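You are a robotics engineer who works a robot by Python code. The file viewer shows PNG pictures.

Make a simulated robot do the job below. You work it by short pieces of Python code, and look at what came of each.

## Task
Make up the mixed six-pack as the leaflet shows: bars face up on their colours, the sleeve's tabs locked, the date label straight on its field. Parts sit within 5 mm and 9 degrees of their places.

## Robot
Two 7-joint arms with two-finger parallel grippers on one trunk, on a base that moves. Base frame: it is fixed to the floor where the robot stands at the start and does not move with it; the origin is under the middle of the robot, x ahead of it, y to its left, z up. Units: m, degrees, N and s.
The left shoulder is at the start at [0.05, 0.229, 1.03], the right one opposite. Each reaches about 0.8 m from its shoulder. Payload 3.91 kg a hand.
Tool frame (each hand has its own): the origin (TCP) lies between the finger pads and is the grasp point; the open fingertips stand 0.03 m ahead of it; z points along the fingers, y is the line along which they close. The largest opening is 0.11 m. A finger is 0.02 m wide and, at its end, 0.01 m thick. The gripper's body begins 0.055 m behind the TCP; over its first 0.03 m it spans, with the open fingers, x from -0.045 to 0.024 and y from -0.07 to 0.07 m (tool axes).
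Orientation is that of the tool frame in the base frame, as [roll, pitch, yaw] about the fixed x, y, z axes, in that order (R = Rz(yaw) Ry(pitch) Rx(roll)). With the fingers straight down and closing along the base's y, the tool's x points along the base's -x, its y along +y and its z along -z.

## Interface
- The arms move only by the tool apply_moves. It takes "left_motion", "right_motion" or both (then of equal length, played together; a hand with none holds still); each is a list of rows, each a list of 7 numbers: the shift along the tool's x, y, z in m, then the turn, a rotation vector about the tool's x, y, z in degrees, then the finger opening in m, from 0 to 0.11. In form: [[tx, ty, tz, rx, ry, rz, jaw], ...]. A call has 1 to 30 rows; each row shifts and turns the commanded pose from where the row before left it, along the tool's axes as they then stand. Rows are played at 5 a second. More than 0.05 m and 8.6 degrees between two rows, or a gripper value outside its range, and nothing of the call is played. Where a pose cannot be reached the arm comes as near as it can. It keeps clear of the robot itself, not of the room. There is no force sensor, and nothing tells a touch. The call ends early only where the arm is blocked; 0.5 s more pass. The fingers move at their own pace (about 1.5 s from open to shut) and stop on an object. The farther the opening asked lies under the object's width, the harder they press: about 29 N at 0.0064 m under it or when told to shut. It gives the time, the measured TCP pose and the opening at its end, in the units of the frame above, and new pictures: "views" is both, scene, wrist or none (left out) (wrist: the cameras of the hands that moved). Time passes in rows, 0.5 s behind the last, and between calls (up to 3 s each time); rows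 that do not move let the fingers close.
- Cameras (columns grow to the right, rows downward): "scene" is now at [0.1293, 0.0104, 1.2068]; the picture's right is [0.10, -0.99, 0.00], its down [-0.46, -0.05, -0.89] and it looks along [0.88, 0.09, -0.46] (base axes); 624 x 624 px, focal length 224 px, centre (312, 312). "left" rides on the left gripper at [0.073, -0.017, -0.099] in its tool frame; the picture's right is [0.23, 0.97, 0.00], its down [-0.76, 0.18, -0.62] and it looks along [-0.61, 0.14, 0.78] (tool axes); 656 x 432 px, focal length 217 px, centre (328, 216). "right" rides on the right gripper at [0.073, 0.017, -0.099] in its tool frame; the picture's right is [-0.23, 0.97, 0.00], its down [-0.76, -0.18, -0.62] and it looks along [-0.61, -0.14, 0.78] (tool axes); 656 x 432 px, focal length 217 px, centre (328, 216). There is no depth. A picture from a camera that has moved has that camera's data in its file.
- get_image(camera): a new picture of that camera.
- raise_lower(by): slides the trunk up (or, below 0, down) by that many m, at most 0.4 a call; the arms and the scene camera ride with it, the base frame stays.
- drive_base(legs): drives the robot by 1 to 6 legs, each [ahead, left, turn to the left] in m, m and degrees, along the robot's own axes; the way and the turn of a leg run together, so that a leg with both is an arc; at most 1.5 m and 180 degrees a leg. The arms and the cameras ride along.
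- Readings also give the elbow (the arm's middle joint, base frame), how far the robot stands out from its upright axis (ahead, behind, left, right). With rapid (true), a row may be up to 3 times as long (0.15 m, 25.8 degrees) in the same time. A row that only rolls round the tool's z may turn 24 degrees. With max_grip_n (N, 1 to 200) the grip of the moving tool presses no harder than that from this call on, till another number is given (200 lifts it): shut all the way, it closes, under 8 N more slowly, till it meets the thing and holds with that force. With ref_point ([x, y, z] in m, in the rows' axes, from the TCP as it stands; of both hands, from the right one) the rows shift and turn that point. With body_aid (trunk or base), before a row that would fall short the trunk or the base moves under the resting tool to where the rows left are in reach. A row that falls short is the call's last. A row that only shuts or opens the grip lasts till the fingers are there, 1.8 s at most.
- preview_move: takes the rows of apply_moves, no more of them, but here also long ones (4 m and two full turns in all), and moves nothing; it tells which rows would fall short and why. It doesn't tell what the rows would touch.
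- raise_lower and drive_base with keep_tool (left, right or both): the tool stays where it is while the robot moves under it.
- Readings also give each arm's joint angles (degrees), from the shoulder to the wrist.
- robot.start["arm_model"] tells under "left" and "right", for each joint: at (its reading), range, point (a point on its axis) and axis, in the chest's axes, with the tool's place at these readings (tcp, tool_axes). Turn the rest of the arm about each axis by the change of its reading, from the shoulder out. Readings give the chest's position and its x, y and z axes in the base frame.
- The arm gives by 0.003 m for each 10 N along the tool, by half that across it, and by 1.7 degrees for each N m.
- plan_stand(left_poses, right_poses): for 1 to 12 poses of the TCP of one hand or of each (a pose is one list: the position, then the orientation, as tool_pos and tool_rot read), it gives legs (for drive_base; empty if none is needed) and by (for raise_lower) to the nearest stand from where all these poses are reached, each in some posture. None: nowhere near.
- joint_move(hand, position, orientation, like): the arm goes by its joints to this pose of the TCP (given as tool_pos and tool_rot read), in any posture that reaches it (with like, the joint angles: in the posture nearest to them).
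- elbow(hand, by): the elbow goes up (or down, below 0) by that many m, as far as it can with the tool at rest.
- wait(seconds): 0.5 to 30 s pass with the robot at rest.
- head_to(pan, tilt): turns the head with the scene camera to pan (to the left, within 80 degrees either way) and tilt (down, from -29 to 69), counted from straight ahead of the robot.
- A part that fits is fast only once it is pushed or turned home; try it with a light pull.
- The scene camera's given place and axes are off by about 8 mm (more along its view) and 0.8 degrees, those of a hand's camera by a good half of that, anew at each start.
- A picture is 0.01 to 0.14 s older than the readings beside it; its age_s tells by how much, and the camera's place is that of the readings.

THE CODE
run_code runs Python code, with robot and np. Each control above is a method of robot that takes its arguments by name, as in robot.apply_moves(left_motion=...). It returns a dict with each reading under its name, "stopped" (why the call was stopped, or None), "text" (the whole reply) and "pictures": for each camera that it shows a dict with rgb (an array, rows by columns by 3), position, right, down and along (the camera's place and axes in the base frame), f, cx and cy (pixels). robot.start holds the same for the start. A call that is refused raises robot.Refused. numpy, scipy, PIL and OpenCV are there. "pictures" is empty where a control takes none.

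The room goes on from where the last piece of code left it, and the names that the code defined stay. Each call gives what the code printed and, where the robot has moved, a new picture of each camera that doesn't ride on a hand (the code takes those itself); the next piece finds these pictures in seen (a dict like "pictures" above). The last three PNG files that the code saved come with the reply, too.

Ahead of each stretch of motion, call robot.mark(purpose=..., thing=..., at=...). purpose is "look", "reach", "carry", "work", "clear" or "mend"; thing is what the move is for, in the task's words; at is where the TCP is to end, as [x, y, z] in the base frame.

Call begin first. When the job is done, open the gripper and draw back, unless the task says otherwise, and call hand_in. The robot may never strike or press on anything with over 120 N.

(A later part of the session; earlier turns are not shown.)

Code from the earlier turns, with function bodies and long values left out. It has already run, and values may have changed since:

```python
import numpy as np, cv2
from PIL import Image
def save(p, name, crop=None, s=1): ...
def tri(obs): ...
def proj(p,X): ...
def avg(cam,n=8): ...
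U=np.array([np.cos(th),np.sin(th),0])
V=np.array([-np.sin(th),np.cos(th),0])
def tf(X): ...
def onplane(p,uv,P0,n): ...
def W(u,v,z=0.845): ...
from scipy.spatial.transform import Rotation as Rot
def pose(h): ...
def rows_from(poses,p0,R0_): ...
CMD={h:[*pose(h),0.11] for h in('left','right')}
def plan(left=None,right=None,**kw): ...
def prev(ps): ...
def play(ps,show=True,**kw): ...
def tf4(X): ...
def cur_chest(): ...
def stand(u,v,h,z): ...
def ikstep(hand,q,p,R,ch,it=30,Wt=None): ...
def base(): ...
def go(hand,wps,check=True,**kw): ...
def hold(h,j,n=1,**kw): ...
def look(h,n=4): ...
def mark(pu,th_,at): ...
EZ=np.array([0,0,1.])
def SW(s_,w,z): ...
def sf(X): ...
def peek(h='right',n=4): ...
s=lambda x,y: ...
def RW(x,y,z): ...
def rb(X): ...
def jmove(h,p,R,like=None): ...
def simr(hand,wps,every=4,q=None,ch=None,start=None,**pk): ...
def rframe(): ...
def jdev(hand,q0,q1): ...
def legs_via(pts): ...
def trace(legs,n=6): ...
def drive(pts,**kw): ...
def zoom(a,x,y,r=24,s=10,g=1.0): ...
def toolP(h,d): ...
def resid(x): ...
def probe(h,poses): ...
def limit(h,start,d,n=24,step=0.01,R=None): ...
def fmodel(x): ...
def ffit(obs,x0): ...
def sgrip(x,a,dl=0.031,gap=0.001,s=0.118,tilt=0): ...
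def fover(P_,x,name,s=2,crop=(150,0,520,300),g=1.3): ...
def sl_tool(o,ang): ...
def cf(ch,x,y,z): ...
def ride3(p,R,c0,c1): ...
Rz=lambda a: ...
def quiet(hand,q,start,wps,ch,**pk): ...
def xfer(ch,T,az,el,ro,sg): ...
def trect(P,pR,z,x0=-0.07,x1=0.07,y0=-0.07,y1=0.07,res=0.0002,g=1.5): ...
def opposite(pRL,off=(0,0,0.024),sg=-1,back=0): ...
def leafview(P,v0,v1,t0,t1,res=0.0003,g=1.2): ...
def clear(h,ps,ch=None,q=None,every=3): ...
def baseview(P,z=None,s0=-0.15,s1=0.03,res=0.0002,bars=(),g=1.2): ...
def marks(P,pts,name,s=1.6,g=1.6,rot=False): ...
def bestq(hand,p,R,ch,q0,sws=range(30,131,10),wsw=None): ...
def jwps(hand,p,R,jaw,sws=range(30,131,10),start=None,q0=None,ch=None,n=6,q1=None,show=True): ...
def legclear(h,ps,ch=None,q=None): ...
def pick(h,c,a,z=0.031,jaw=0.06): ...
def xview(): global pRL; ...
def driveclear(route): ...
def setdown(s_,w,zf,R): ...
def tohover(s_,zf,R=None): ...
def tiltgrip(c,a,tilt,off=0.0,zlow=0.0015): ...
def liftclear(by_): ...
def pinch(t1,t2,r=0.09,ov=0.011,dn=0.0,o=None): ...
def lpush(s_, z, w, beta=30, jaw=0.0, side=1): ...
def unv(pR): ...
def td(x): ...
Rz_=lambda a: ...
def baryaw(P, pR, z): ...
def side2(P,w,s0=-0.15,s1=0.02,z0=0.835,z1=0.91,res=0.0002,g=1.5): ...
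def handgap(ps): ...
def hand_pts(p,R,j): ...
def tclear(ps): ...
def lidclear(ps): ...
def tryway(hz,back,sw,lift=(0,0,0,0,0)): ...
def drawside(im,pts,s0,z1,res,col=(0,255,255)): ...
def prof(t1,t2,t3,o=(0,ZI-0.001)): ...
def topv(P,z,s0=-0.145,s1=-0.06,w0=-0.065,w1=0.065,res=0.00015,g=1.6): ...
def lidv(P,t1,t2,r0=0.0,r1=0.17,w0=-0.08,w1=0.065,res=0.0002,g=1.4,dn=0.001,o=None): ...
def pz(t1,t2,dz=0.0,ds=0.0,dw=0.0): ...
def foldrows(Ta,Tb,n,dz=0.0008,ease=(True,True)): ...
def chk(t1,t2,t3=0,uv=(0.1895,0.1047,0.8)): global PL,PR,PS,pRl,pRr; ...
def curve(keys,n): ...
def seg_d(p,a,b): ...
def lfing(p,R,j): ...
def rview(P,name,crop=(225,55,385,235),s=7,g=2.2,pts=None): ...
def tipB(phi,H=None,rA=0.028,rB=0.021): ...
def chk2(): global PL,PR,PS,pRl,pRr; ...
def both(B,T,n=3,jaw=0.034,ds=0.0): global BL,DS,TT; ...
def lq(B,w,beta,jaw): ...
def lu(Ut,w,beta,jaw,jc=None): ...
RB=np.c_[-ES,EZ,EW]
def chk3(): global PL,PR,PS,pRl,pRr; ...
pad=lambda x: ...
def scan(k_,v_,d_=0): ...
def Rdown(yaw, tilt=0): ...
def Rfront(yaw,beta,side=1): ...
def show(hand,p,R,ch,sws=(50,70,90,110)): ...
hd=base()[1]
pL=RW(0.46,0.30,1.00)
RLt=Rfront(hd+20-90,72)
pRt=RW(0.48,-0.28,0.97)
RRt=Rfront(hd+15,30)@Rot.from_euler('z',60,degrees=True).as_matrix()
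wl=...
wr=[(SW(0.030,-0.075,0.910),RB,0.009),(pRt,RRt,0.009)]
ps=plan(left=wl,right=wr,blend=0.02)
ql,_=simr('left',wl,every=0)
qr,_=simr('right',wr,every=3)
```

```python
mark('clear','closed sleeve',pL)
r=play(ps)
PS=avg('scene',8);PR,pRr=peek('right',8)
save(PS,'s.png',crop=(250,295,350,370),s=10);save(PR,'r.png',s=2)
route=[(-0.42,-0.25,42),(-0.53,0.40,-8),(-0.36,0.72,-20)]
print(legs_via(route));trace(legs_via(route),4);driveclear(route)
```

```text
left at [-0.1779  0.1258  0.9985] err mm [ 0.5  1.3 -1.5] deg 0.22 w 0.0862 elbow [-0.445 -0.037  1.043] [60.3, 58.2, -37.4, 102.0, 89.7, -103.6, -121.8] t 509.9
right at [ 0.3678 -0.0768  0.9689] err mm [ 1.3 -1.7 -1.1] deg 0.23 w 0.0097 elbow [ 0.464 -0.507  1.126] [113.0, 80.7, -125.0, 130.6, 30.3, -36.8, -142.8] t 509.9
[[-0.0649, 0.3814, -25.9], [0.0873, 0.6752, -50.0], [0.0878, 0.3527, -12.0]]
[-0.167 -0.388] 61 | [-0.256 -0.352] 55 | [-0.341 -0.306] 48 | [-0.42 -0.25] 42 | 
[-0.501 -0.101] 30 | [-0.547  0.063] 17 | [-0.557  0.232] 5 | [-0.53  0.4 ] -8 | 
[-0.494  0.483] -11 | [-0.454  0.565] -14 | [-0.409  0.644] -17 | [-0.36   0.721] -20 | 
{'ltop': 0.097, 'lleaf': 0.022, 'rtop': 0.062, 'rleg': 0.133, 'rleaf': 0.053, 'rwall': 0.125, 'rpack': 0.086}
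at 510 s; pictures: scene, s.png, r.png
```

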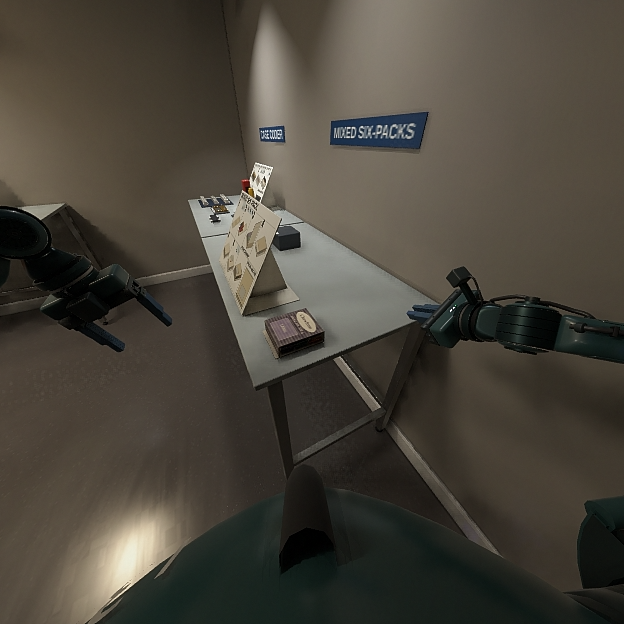

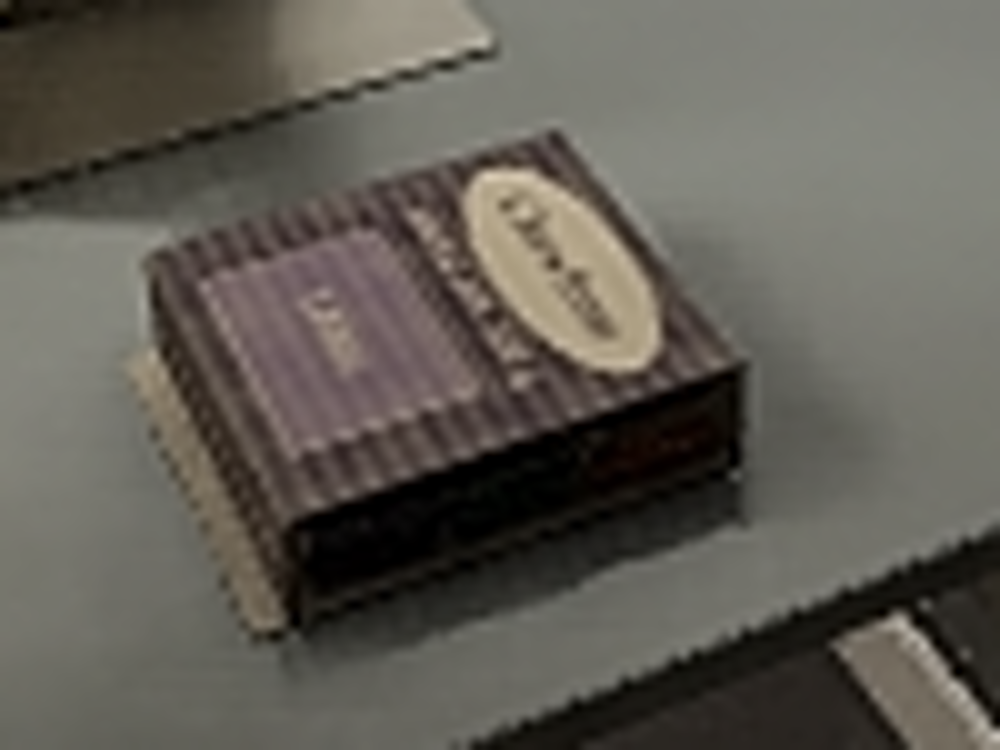

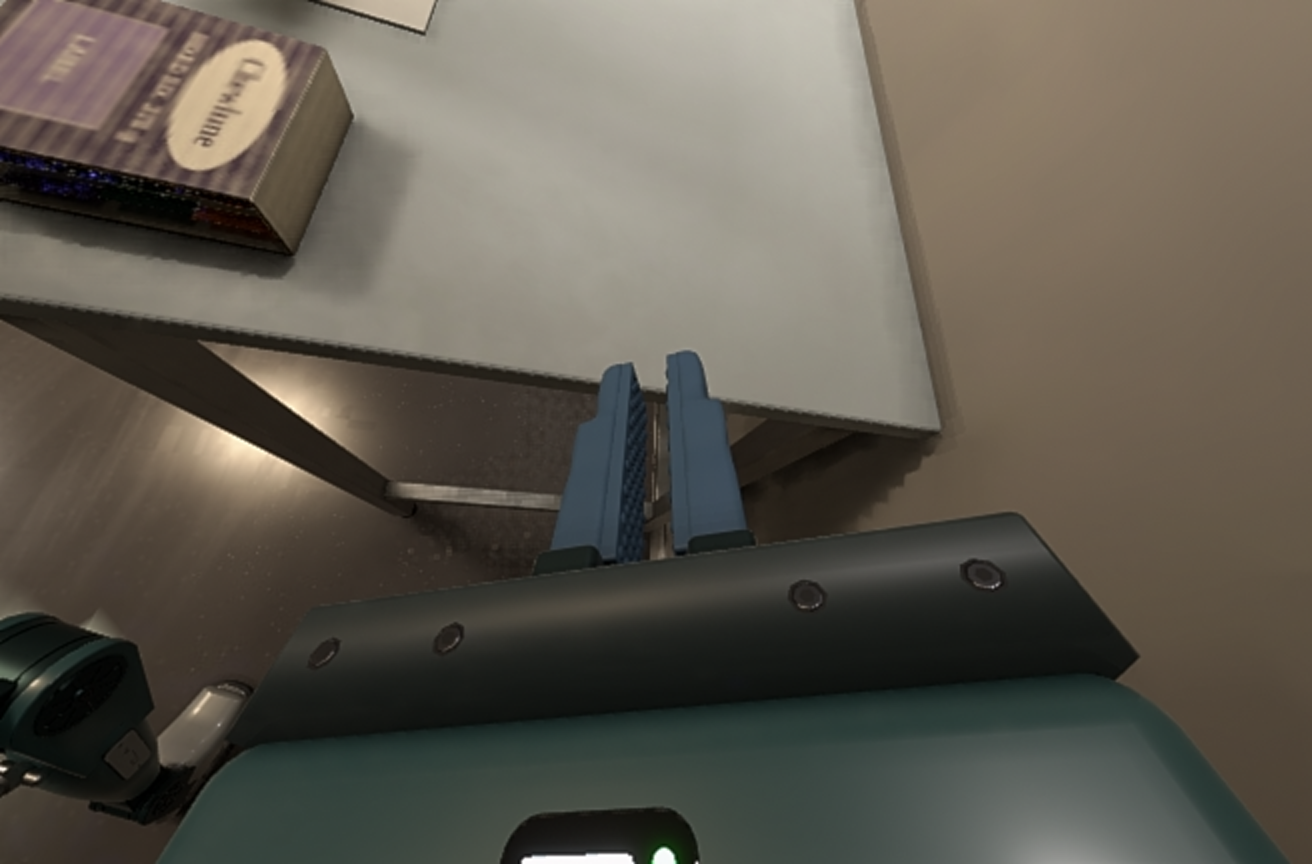

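```python
for route in ([(-0.44,-0.22,42),(-0.57,0.48,0),(-0.37,0.76,-20)],[(-0.46,-0.18,42),(-0.52,0.55,8),(-0.37,0.76,-20)],[(-0.46,-0.15,45),(-0.37,0.76,-20)]):
    print(legs_via(route));trace(legs_via(route),4);driveclear(route)
```

```text
[[-0.0521, 0.4154, -25.9], [0.1327, 0.7159, -42.0], [0.1491, 0.3121, -20.0]]
[-0.173 -0.382] 61 | [-0.268 -0.338] 55 | [-0.358 -0.284] 48 | [-0.44 -0.22] 42 | 
[-0.521 -0.057] 32 | [-0.57   0.118] 21 | [-0.587  0.299] 11 | [-0.57  0.48] 0 | 
[-0.529  0.556] -5 | [-0.482  0.628] -10 | [-0.429  0.697] -15 | [-0.37  0.76] -20 | 
{'ltop': 0.097, 'lleaf': 0.11, 'rtop': 0.062, 'rleg': 0.114, 'rleaf': 0.061, 'rwall': 0.128, 'rpack': 0.08}
[[-0.03, 0.4547, -25.9], [0.2579, 0.6975, -34.0], [0.1288, 0.2268, -28.0]]
[-0.179 -0.373] 61 | [-0.28  -0.319] 55 | [-0.374 -0.255] 48 | [-0.46 -0.18] 42 | 
[-0.515 -0.003] 34 | [-0.544  0.181] 25 | [-0.546  0.366] 17 | [-0.52  0.55] 8 | 
[-0.492  0.609] 1 | [-0.458  0.665] -6 | [-0.416  0.715] -13 | [-0.37  0.76] -20 | 
{'ltop': 0.097, 'lleaf': 0.131, 'rtop': 0.062, 'rleg': 0.11, 'rleaf': 0.043, 'rwall': 0.132, 'rpack': 0.017}
[[0.0071, 0.4719, -22.9], [0.3005, 0.9175, -65.0]]
[-0.18  -0.363] 62 | [-0.28  -0.301] 56 | [-0.374 -0.23 ] 51 | [-0.46 -0.15] 45 | 
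[-0.538  0.078] 29 | [-0.548  0.319] 12 | [-0.491  0.552] -4 | [-0.371  0.761] -20 | 
{'ltop': 0.097, 'lleaf': 0.109, 'rtop': 0.062, 'rleg': 0.11, 'rleaf': 0.061, 'rwall': 0.131, 'rpack': 0.03}
at 510 s; pictures: none, as the robot has not moved
```

```python
route=[(-0.45,-0.21,40),(-0.37,0.76,-20)]
trace(legs_via(route),4);driveclear(route)
ch=stand(-0.37,0.76,-20,cur_chest()[0][2])
mark('reach','date label',ride3(*pose('left'),cur_chest(),ch)[0])
r=drive(route)
PS=avg('scene',8);PL=look('left');PRx=look('right')
uv=proj(PS,W(0.29,0.746,0.912));print(uv)
x,y=uv.astype(int);save(PS,'s.png',crop=(x-50,y-40,x+50,y+40),s=10);save(PL,'l.png',s=2)
print(tf4(CMD['left'][0]),tf4(CMD['right'][0]))
```

```text
[-0.176 -0.381] 61 | [-0.274 -0.335] 54 | [-0.366 -0.278] 47 | [-0.45 -0.21] 40 | 
[-0.528  0.032] 25 | [-0.54   0.286] 10 | [-0.486  0.535] -5 | [-0.37   0.761] -20 | 
{'ltop': 0.097, 'lleaf': 0.092, 'rtop': 0.062, 'rleg': 0.111, 'rleaf': 0.061, 'rwall': 0.13, 'rpack': 0.056}
None (array([-0.349,  0.759]), -21.6) t 522.7 [0.538, 0.295, 0.559, 0.598]
clock: 522.7
left_tool_pos: [0.5594, 0.761, 0.9988]
left_tool_rot: [162.2, 0.0, 10.4]
left_width: 0.0862
left_joint angles: [60.3, 58.2, -37.4, 102.0, 89.7, -103.6, -121.8]
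left_elbow: [0.3436, 0.9877, 1.0398]
right_tool_pos: [0.4782, 0.1863, 0.9708]
right_tool_rot: [139.4, -48.6, 54.0]
right_width: 0.0097
right_joint angles: [113.0, 80.8, -125.0, 130.6, 30.4, -36.8, -142.9]
right_elbow: [0.0729, 0.0015, 1.1242]
trunk travel left (down, up): [-0.332, 0.171]
robot x, y, heading: [0.0555, 0.5429, -9.8]
stands out: [0.538, 0.295, 0.559, 0.598]
chest position: [0.0532, 0.5465, 1.1116]
chest axes: [[0.9849, -0.1733, -0.0004], [0.1733, 0.9849, -0.0001], [0.0004, 0.0001, 1.0]]
head pan, tilt: [-5.0, 38.0]
cut short: leg 2
[206.95914594 312.92997554]
[0.1871 0.8705 0.9976] [-0.0064  0.3238  0.9697]
at 523 s; pictures: scene, s.png, l.png
```

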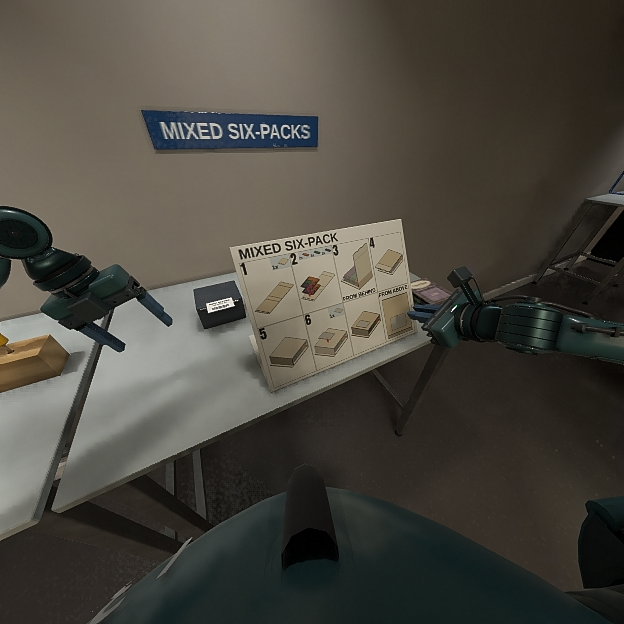

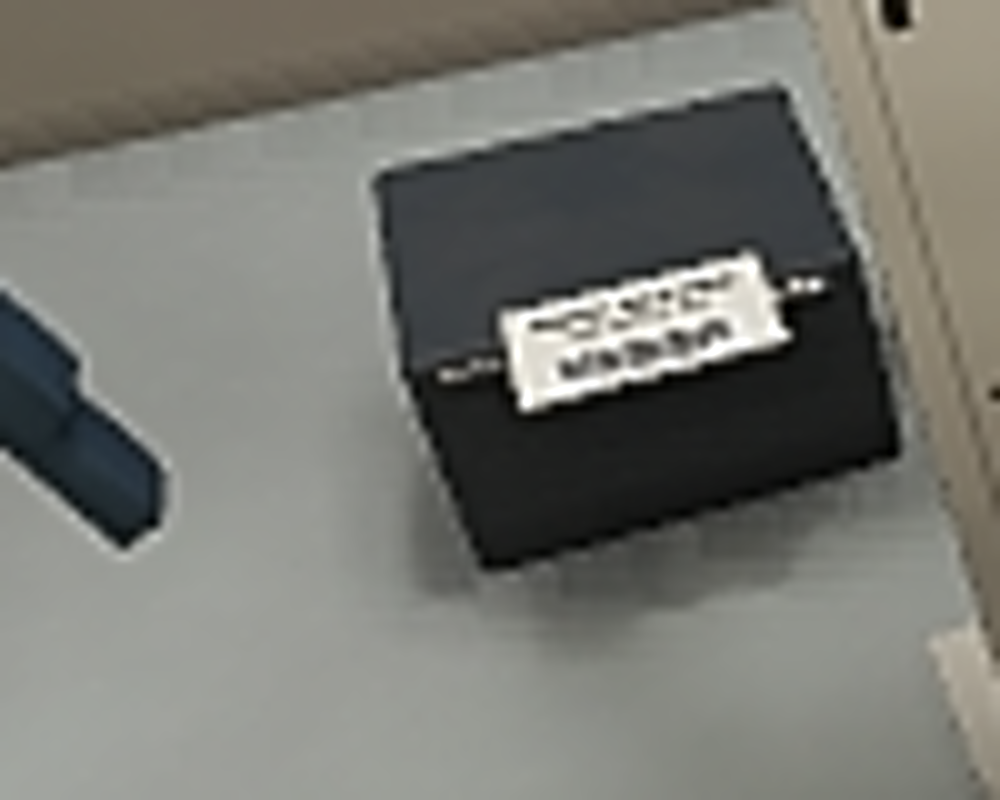

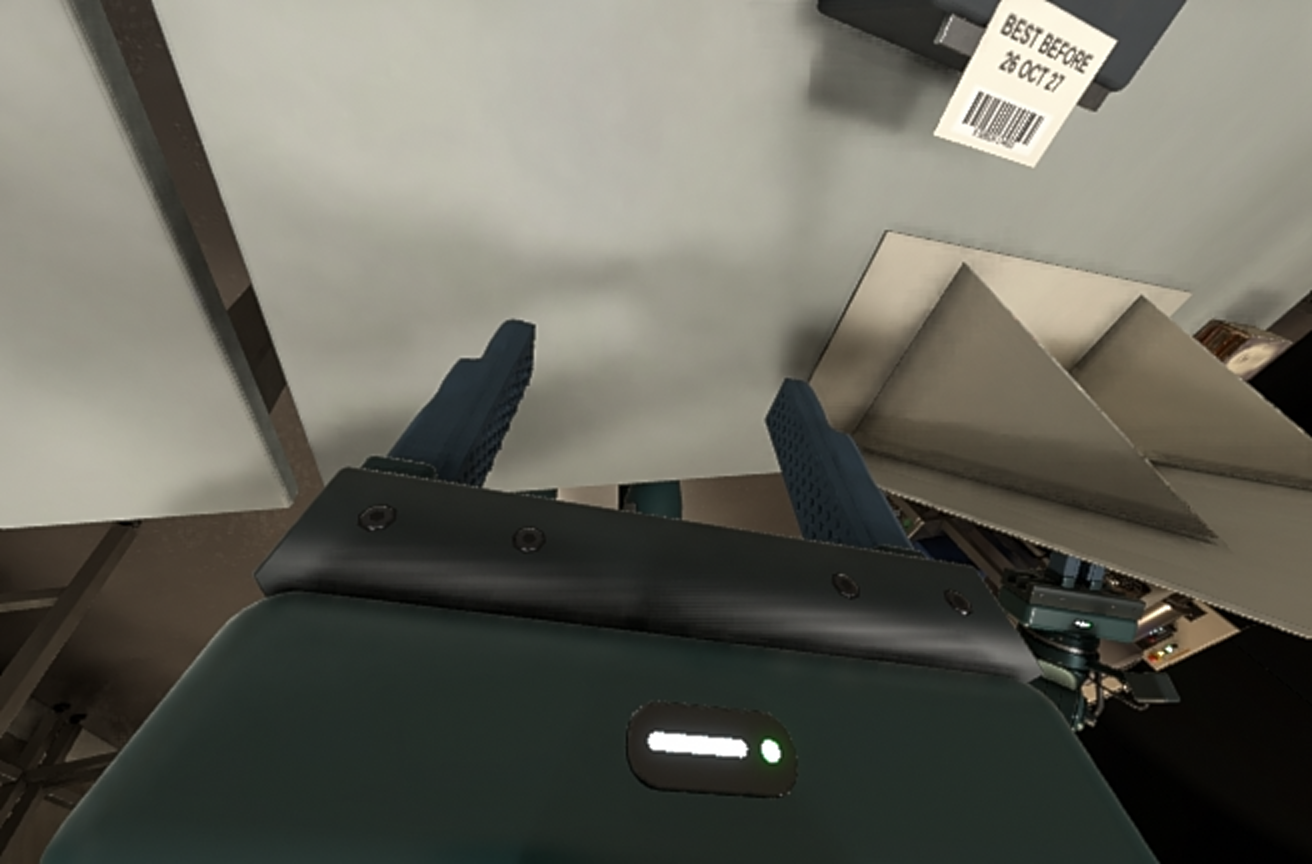

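```python
save(PL,'l.png',crop=(440,0,600,100),s=8)
LC={}
for nm,ul,us in[('FL',(466.5,66.5),(208.2,313.3)),('FR',(517,83.5),(235.2,305.7)),('BR',(558.5,20.5),(231.5,297.1))]:
    X,e=tri([(PL,ul),(PS,us)]);LC[nm]=X;print(nm,tf4(X),e)
print(np.linalg.norm(LC['FL']-LC['FR']),np.linalg.norm(LC['BR']-LC['FR']))
for z in(0.905,0.91,0.915,0.92):
    a,b,c_=[onplane(PL,uv,[0,0,z],EZ) for uv in[(466.5,66.5),(517,83.5),(558.5,20.5)]]
    print(z,tf4(a),tf4(b),tf4(c_),np.linalg.norm(a-b).round(4),np.linalg.norm(b-c_).round(4),np.degrees(np.arccos((a-b)@(c_-b)/np.linalg.norm(a-b)/np.linalg.norm(b-c_))).round(1))
# table edge and leaflet as a check of the frame
for uv in[(255,246),(380,237)]: print('edge',tf4(onplane(PL,uv,[0,0,0.85],EZ)))
print('leaflet corner',tf4(onplane(PS,(272,391),[0,0,0.85],EZ)), tf4(PL['position']))
```

```text
FL [0.2737 0.7433 0.9198] [0.0013 0.0013]
FR [0.2726 0.6762 0.9211] [0.0019 0.0019]
BR [0.3169 0.6768 0.9218] [0.0016 0.0016]
0.0671251815640002 0.04425934929481004
0.905 [0.2738 0.7299 0.905 ] [0.2724 0.6564 0.905 ] [0.321  0.6554 0.905 ] 0.0735 0.0486 90.1
0.91 [0.2735 0.735  0.91  ] [0.2722 0.6635 0.91  ] [0.3194 0.6625 0.91  ] 0.0715 0.0473 90.1
0.915 [0.2732 0.7401 0.915 ] [0.272  0.6706 0.915 ] [0.3179 0.6696 0.915 ] 0.0695 0.0459 90.1
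0.92 [0.273  0.7452 0.92  ] [0.2717 0.6777 0.92  ] [0.3163 0.6767 0.92  ] 0.0675 0.0446 90.1
edge [0.004  0.9038 0.85  ]
edge [7.000e-04 6.767e-01 8.500e-01]
leaflet corner [0.0395 0.6628 0.85  ] [0.2643 0.9176 1.089 ]
at 523 s; pictures: l.png
```

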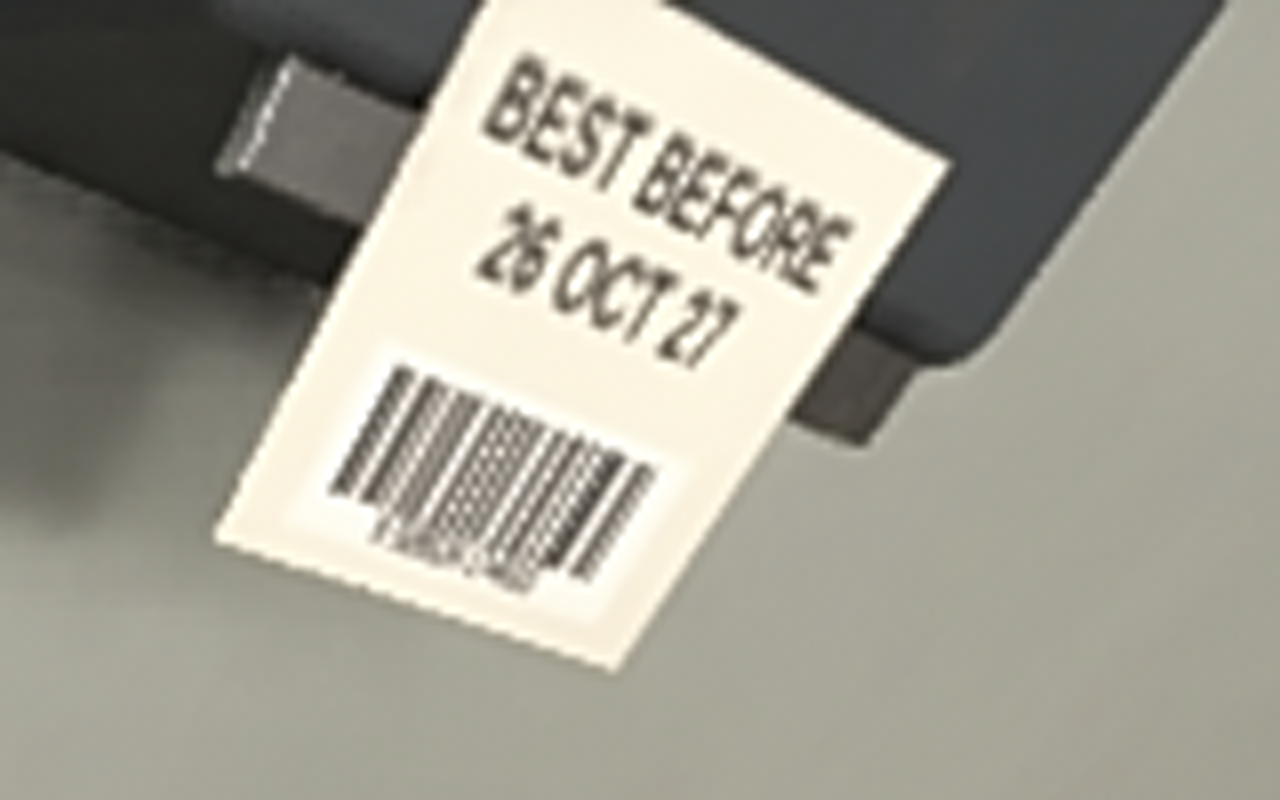

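```python
save(PS,'s.png',crop=(215,230,295,400),s=5)
print('top corner by height',tf4(onplane(PS,(229.7,246.7),[0,0,1.113],EZ)),'by v',tf4(onplane(PS,(229.7,246.7),W(0,0.665,1),V)))
print('bottom',tf4(onplane(PS,(272,391),[0,0,0.85],EZ)))
for uv in[(468,21.5),(548,55.5),(443,115.5)]: print(tf4(onplane(PL,uv,[0,0,0.92 if uv[1]<100 else 0.852],EZ)))
RG_=Rdown(-1.0);pa=W(0.282,0.7105,0.985)
wl=[(W(0.275,0.80,1.0),Rfront(-91,82),0.086),(pa,RG_,0.086)]
q,ps_=simr('left',wl,every=2)
ch=cur_chest();cor=W(0.2,0.67,1.113)
for pz_ in(pa,W(0.282,0.7105,0.947)):
    q,e,pts=ikstep('left',q,pz_,RG_,ch);print(q.round(0),'elbow',tf(pts[3]),'wrist',tf(pts[5]),'forearm-corner',round(seg_d(cor,pts[3],pts[5]),3))
print(robot.preview_move(left_motion=rows_from(ps_+[(W(0.282,0.7105,0.947),RG_,0.086)],*CMD['left'][:2]))['text'])
```

```text
top corner by height [0.1813 0.6647 1.113 ] by v [0.1788 0.665  1.114 ]
bottom [0.0395 0.6628 0.85  ]
[0.2968 0.7637 0.92  ]
[0.296  0.6622 0.92  ]
[0.2235 0.6742 0.852 ]
0 [ 0.475  0.294 -0.113] [  63.   55.  -39.   99.   87. -105. -122.] e 0.0000 elb [ 0.22  0.48 -0.07] dq 3
2 [ 0.546  0.271 -0.112] [  74.   40.  -48.   79.   76. -110. -127.] e 0.0000 elb [ 0.29  0.42 -0.06] dq 11
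4 [ 0.592  0.216 -0.121] [  80.   26.  -55.   62.   69. -110. -129.] e 0.0000 elb [ 0.33  0.35 -0.04] dq 7
6 [ 0.607  0.186 -0.126] [  83.   18.  -58.   54.   66. -109. -130.] e 0.0000 elb [ 0.35  0.31 -0.03] dq 3
maxerr 0.0000 limmargin 5 rows 7
[  83.   18.  -58.   54.   66. -109. -130.] elbow [0.089 0.923 1.085] wrist [0.282 0.711 1.175] forearm-corner 0.102
[  79.   19.  -59.   55.   65. -106. -129.] elbow [0.087 0.928 1.065] wrist [0.282 0.711 1.137] forearm-corner 0.09
every row is in reach
at 523 s; pictures: scene, s.png
```

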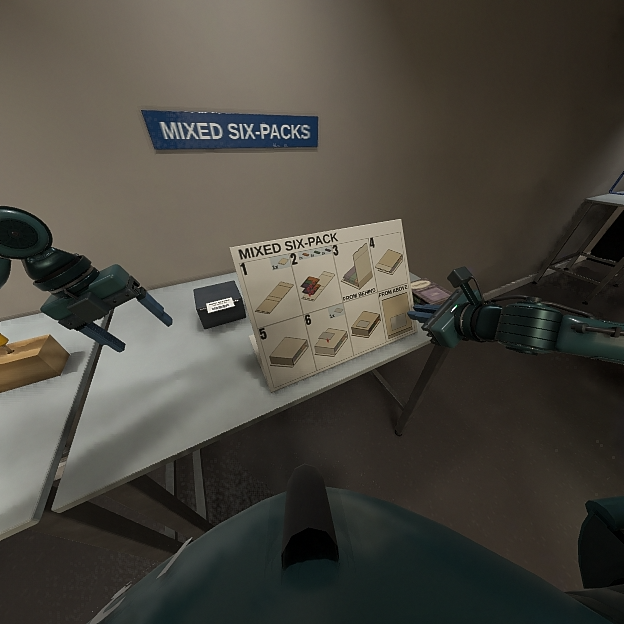

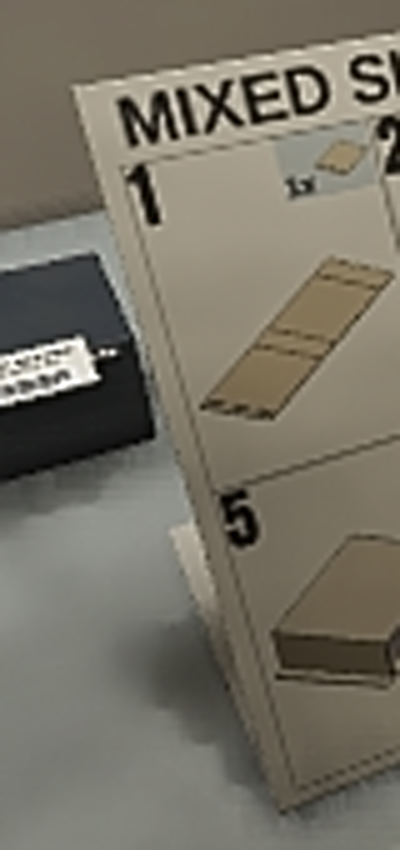

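```python
mark('reach','date label',W(0.282,0.7105,0.947))
r=go('left',wl,vmax=0.034,acc=0.014)
PL0=PL;PL=look('left',8);PS=avg('scene',8)
save(PL,'l.png',s=2)
def tview(P,z,u0,u1,v0,v1,res=0.00015,g=1.0):
    us=np.arange(u1,u0,-res);vs=np.arange(v1,v0,-res);vv,uu=np.meshgrid(vs,us);X=W(0,0,0)+uu[...,None]*U+vv[...,None]*V+z*EZ;d=X-P['position'];zz=d@P['along']
    mx=(P['cx']+P['f']*(d@P['right'])/zz-0.5).astype(np.float32);my=(P['cy']+P['f']*(d@P['down'])/zz-0.5).astype(np.float32)
    im=cv2.remap((np.asarray(P['rgb'])*g).astype(np.float32),mx,my,cv2.INTER_CUBIC).clip(0,255).astype(np.uint8)
    for k in range(int(np.ceil(v0*100)),int(np.floor(v1*100))+1):
        x=int(round((v1-k/100)/res));cv2.putText(im,'%d'%(k*10),(x-12,14),0,0.4,(255,255,0),1)
        for m in range(int(np.ceil(u0*100)),int(np.floor(u1*100))+1): cv2.circle(im,(x,int(round((u1-m/100)/res))),1,(0,255,255),-1)
    for k in range(int(np.ceil(u0*100)),int(np.floor(u1*100))+1): cv2.putText(im,'%d'%(k*10),(2,int(round((u1-k/100)/res))+4),0,0.4,(255,255,0),1)
    return im
Image.fromarray(np.vstack([tview(P_,0.921,0.26,0.33,0.645,0.775) for P_ in(PL0,PL)])).save('a.png')
print(tf4(CMD['left'][0]),tf4(PL['position']))
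```

```text
left at [0.2834 0.7109 0.9857] err mm [1.4 0.4 0.7] deg 0.25 w 0.0862 elbow [0.09  0.926 1.101] [86.2, 19.7, -65.9, 53.3, 73.0, -106.0, -128.9] t 525.0
[0.282  0.7102 0.9845] [0.3585 0.7271 1.0865]
at 525 s; pictures: scene, l.png, a.png
```

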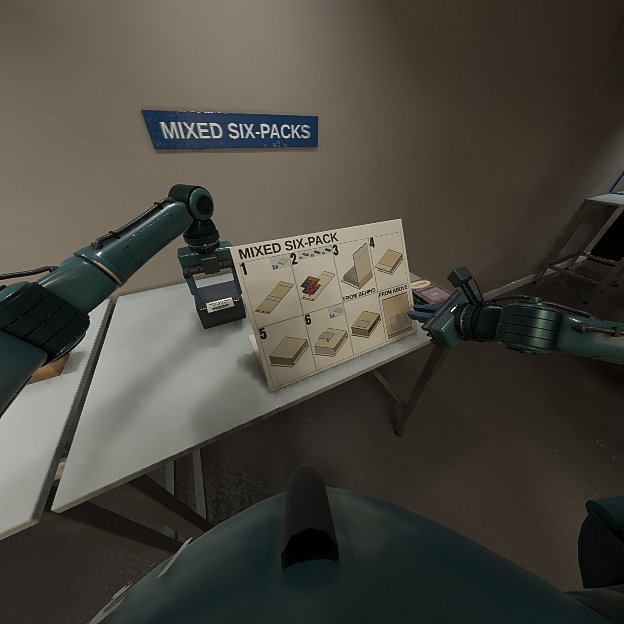

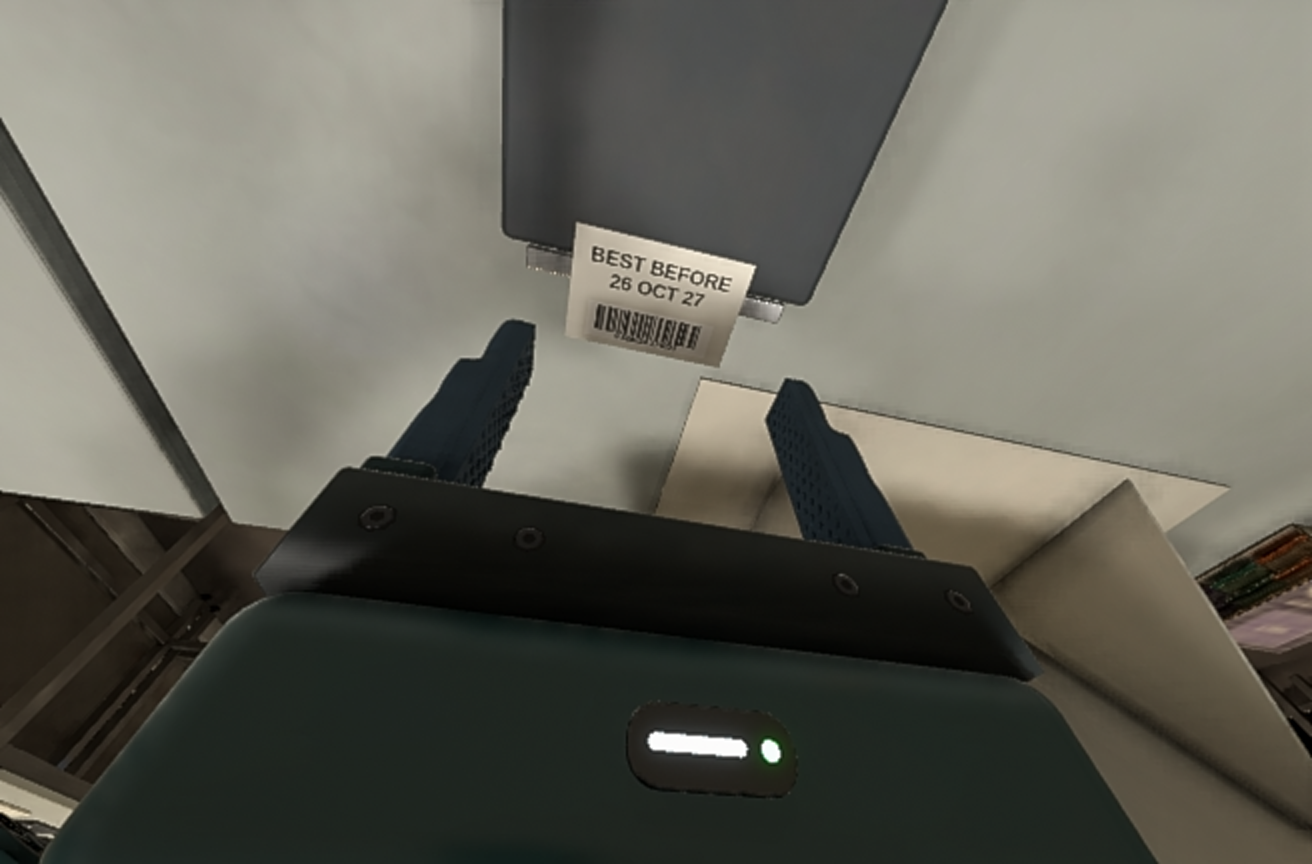

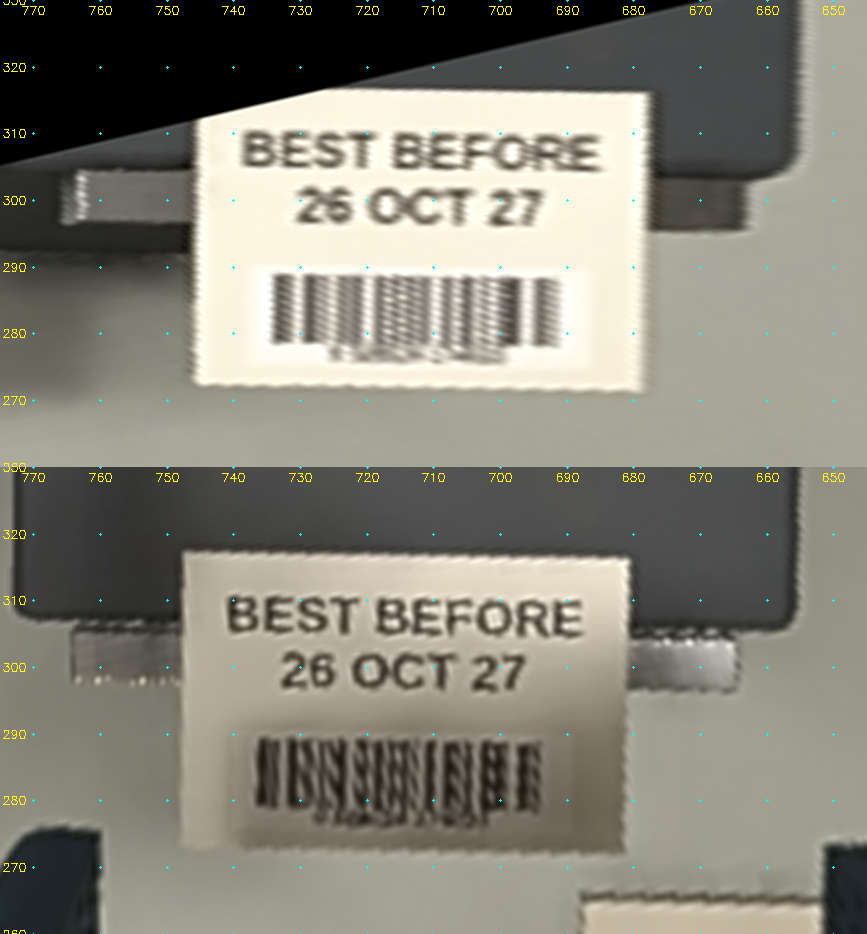

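```python
RG_=Rdown(-0.8);pg=W(0.2835,0.7143,0.9487)
r=go('left',[(W(0.2833,0.714,0.966),RG_,0.082,0.014),(pg,RG_,0.078,0.008)],acc=0.008,blend=0.008)
PL,pRl=peek('left',8)
def labv(P,pR,z,g=1.0): return trect(P,pR,z,x0=-0.03,x1=0.05,y0=-0.055,y1=0.055,res=0.00012,g=g)
save(PL,'l.png',crop=(230,110,430,260),s=6)
print(tf4(pRl[0]))
Image.fromarray(tview(PL,0.9228,0.26,0.33,0.655,0.775,res=0.00012)).save('a.png')
```

```text
left at [0.284  0.7151 0.9502] err mm [0.5 0.8 1.5] deg 0.22 w 0.0781 elbow [0.089 0.933 1.08 ] [82.4, 21.0, -66.3, 54.9, 71.7, -102.9, -128.7] t 526.4
[0.2846 0.7136 0.9485]
at 526 s; pictures: scene, l.png, a.png
```

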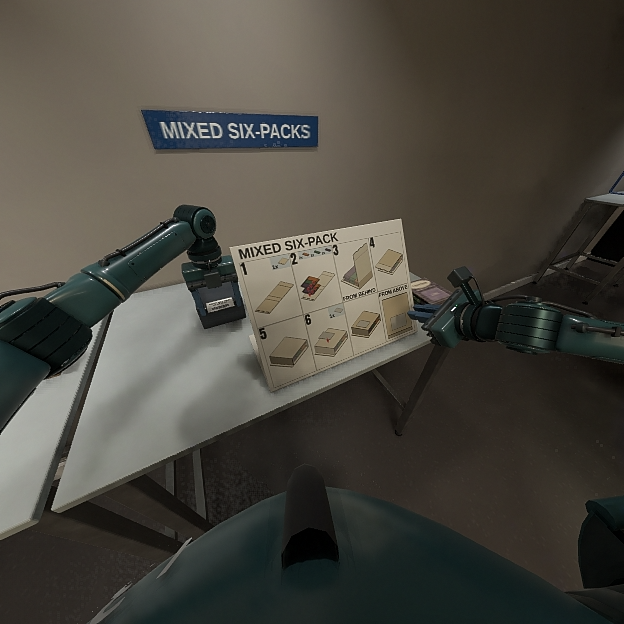

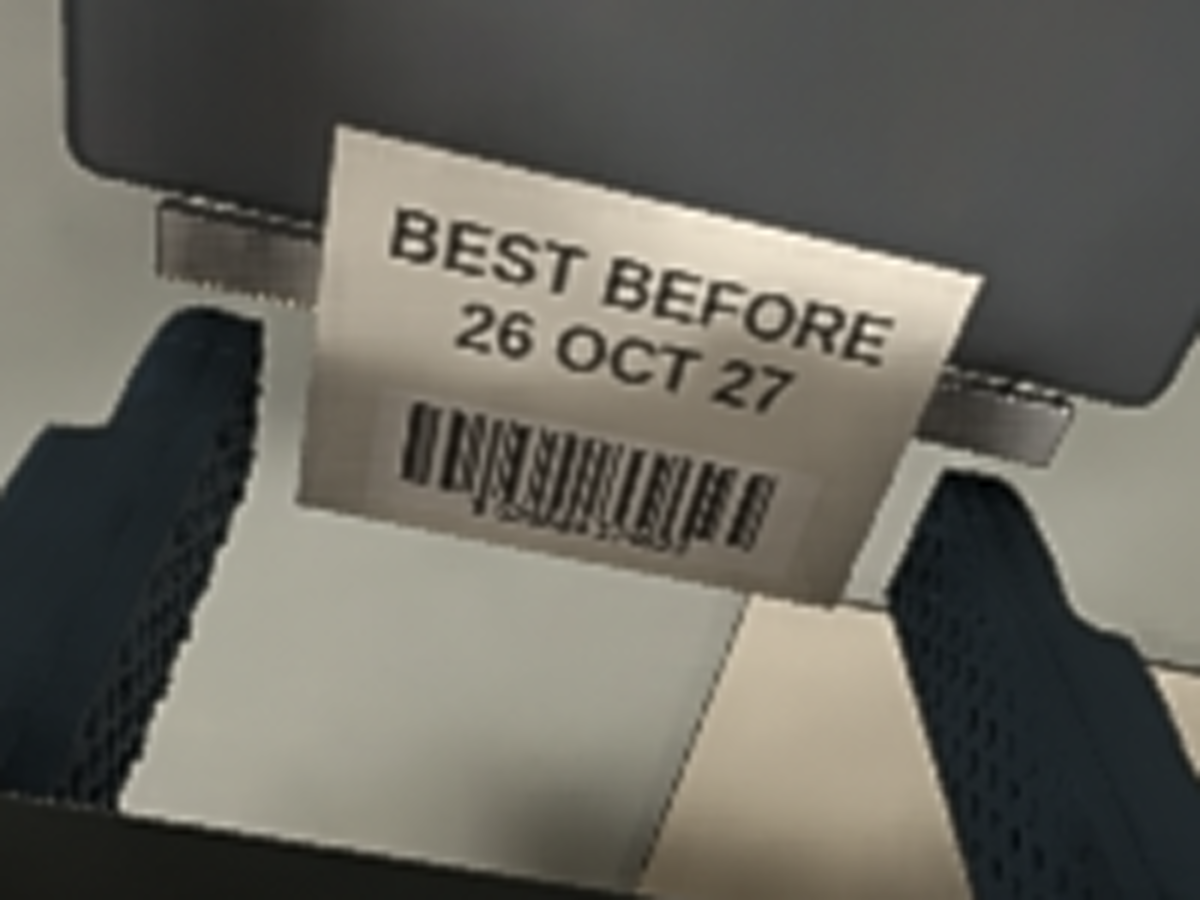

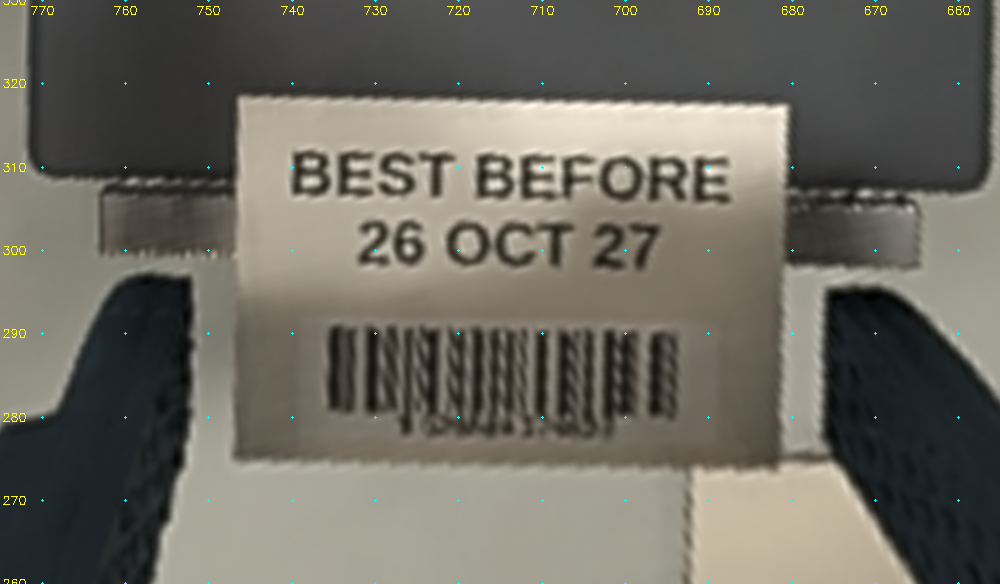

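```python
r=hold('left',0.061,n=2,max_grip_n=8)
PL,pRl=peek('left',8)
save(PL,'l.png',crop=(230,110,430,260),s=6)
print(tf4(pRl[0]))
```

```text
left at [0.2841 0.7155 0.9503] err mm [0.6 1.2 1.6] deg 0.32 w 0.0599 elbow [0.088 0.936 1.081] [82.4, 21.0, -66.3, 54.9, 71.7, -102.9, -128.7] t 528.0
[0.2847 0.714  0.9486]
at 528 s; pictures: scene, l.png
```

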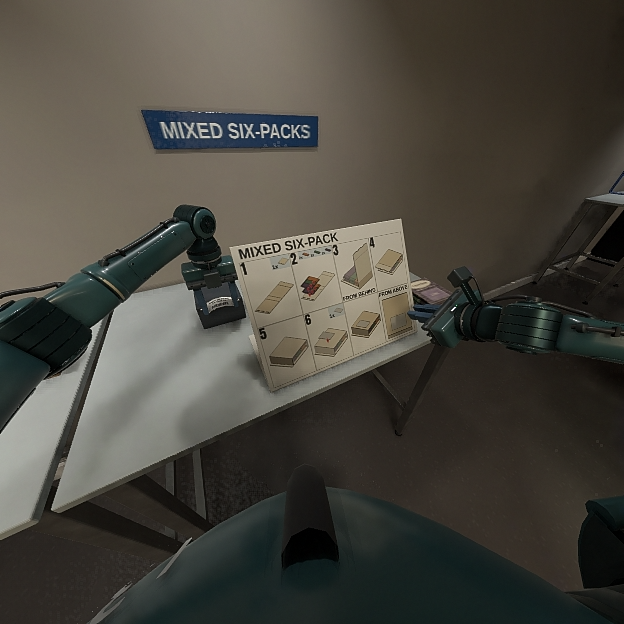

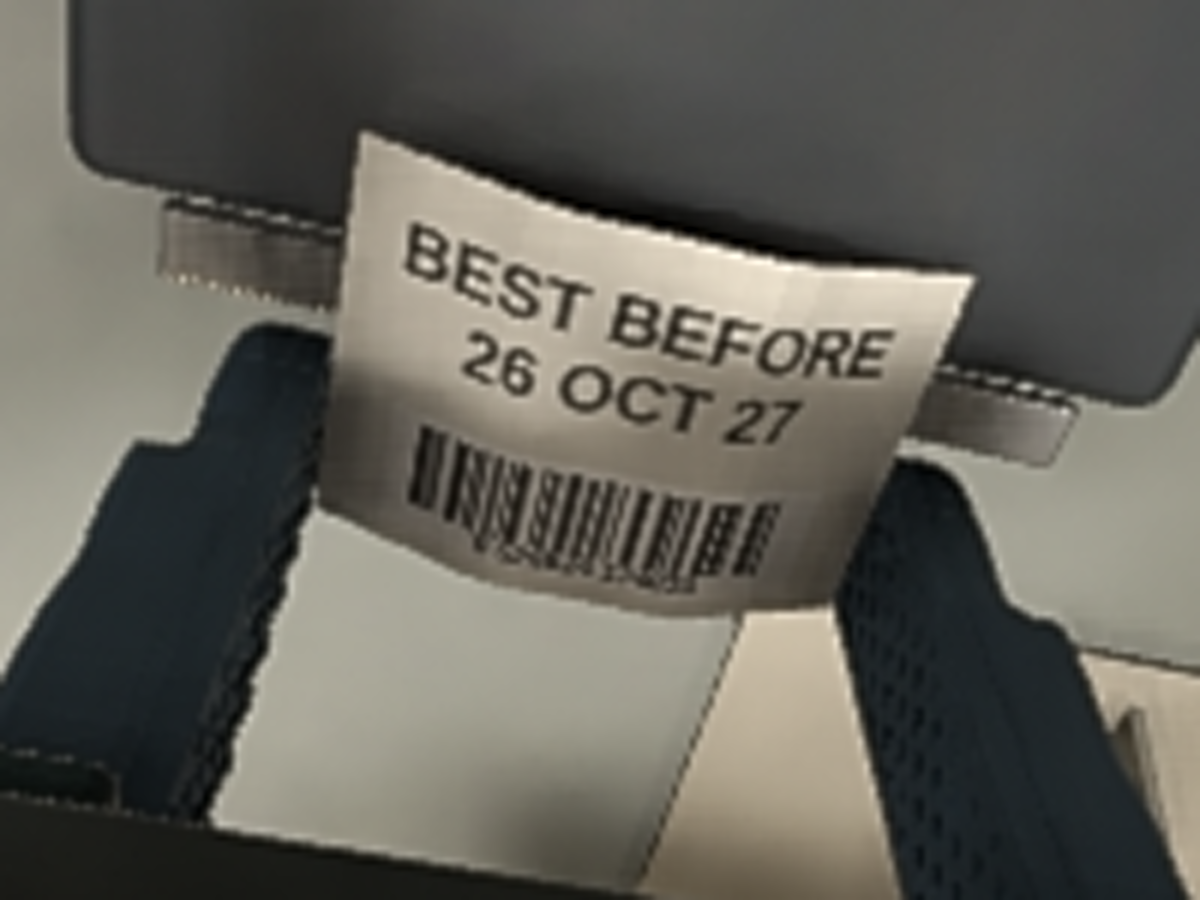

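```python
PLa=PL
mark('carry','date label',W(0.2835,0.7143,0.962))
r=go('left',[(W(0.2825,0.7143,0.962),RG_,0.061,0.004)],acc=0.003)
PL,pRl=peek('left',8);PS=avg('scene',8)
save(PL,'l.png',crop=(230,110,430,260),s=6);save(PS,'s.png',crop=(180,270,260,335),s=12)
print(tf4(pRl[0]))
```

```text
left at [0.2835 0.7156 0.9622] err mm [1.  1.3 0.2] deg 0.32 w 0.0599 elbow [0.088 0.937 1.091] [84.2, 21.2, -67.5, 54.9, 73.4, -103.5, -128.4] t 529.3
[0.2838 0.715  0.9615]
at 529 s; pictures: scene, l.png, s.png
```

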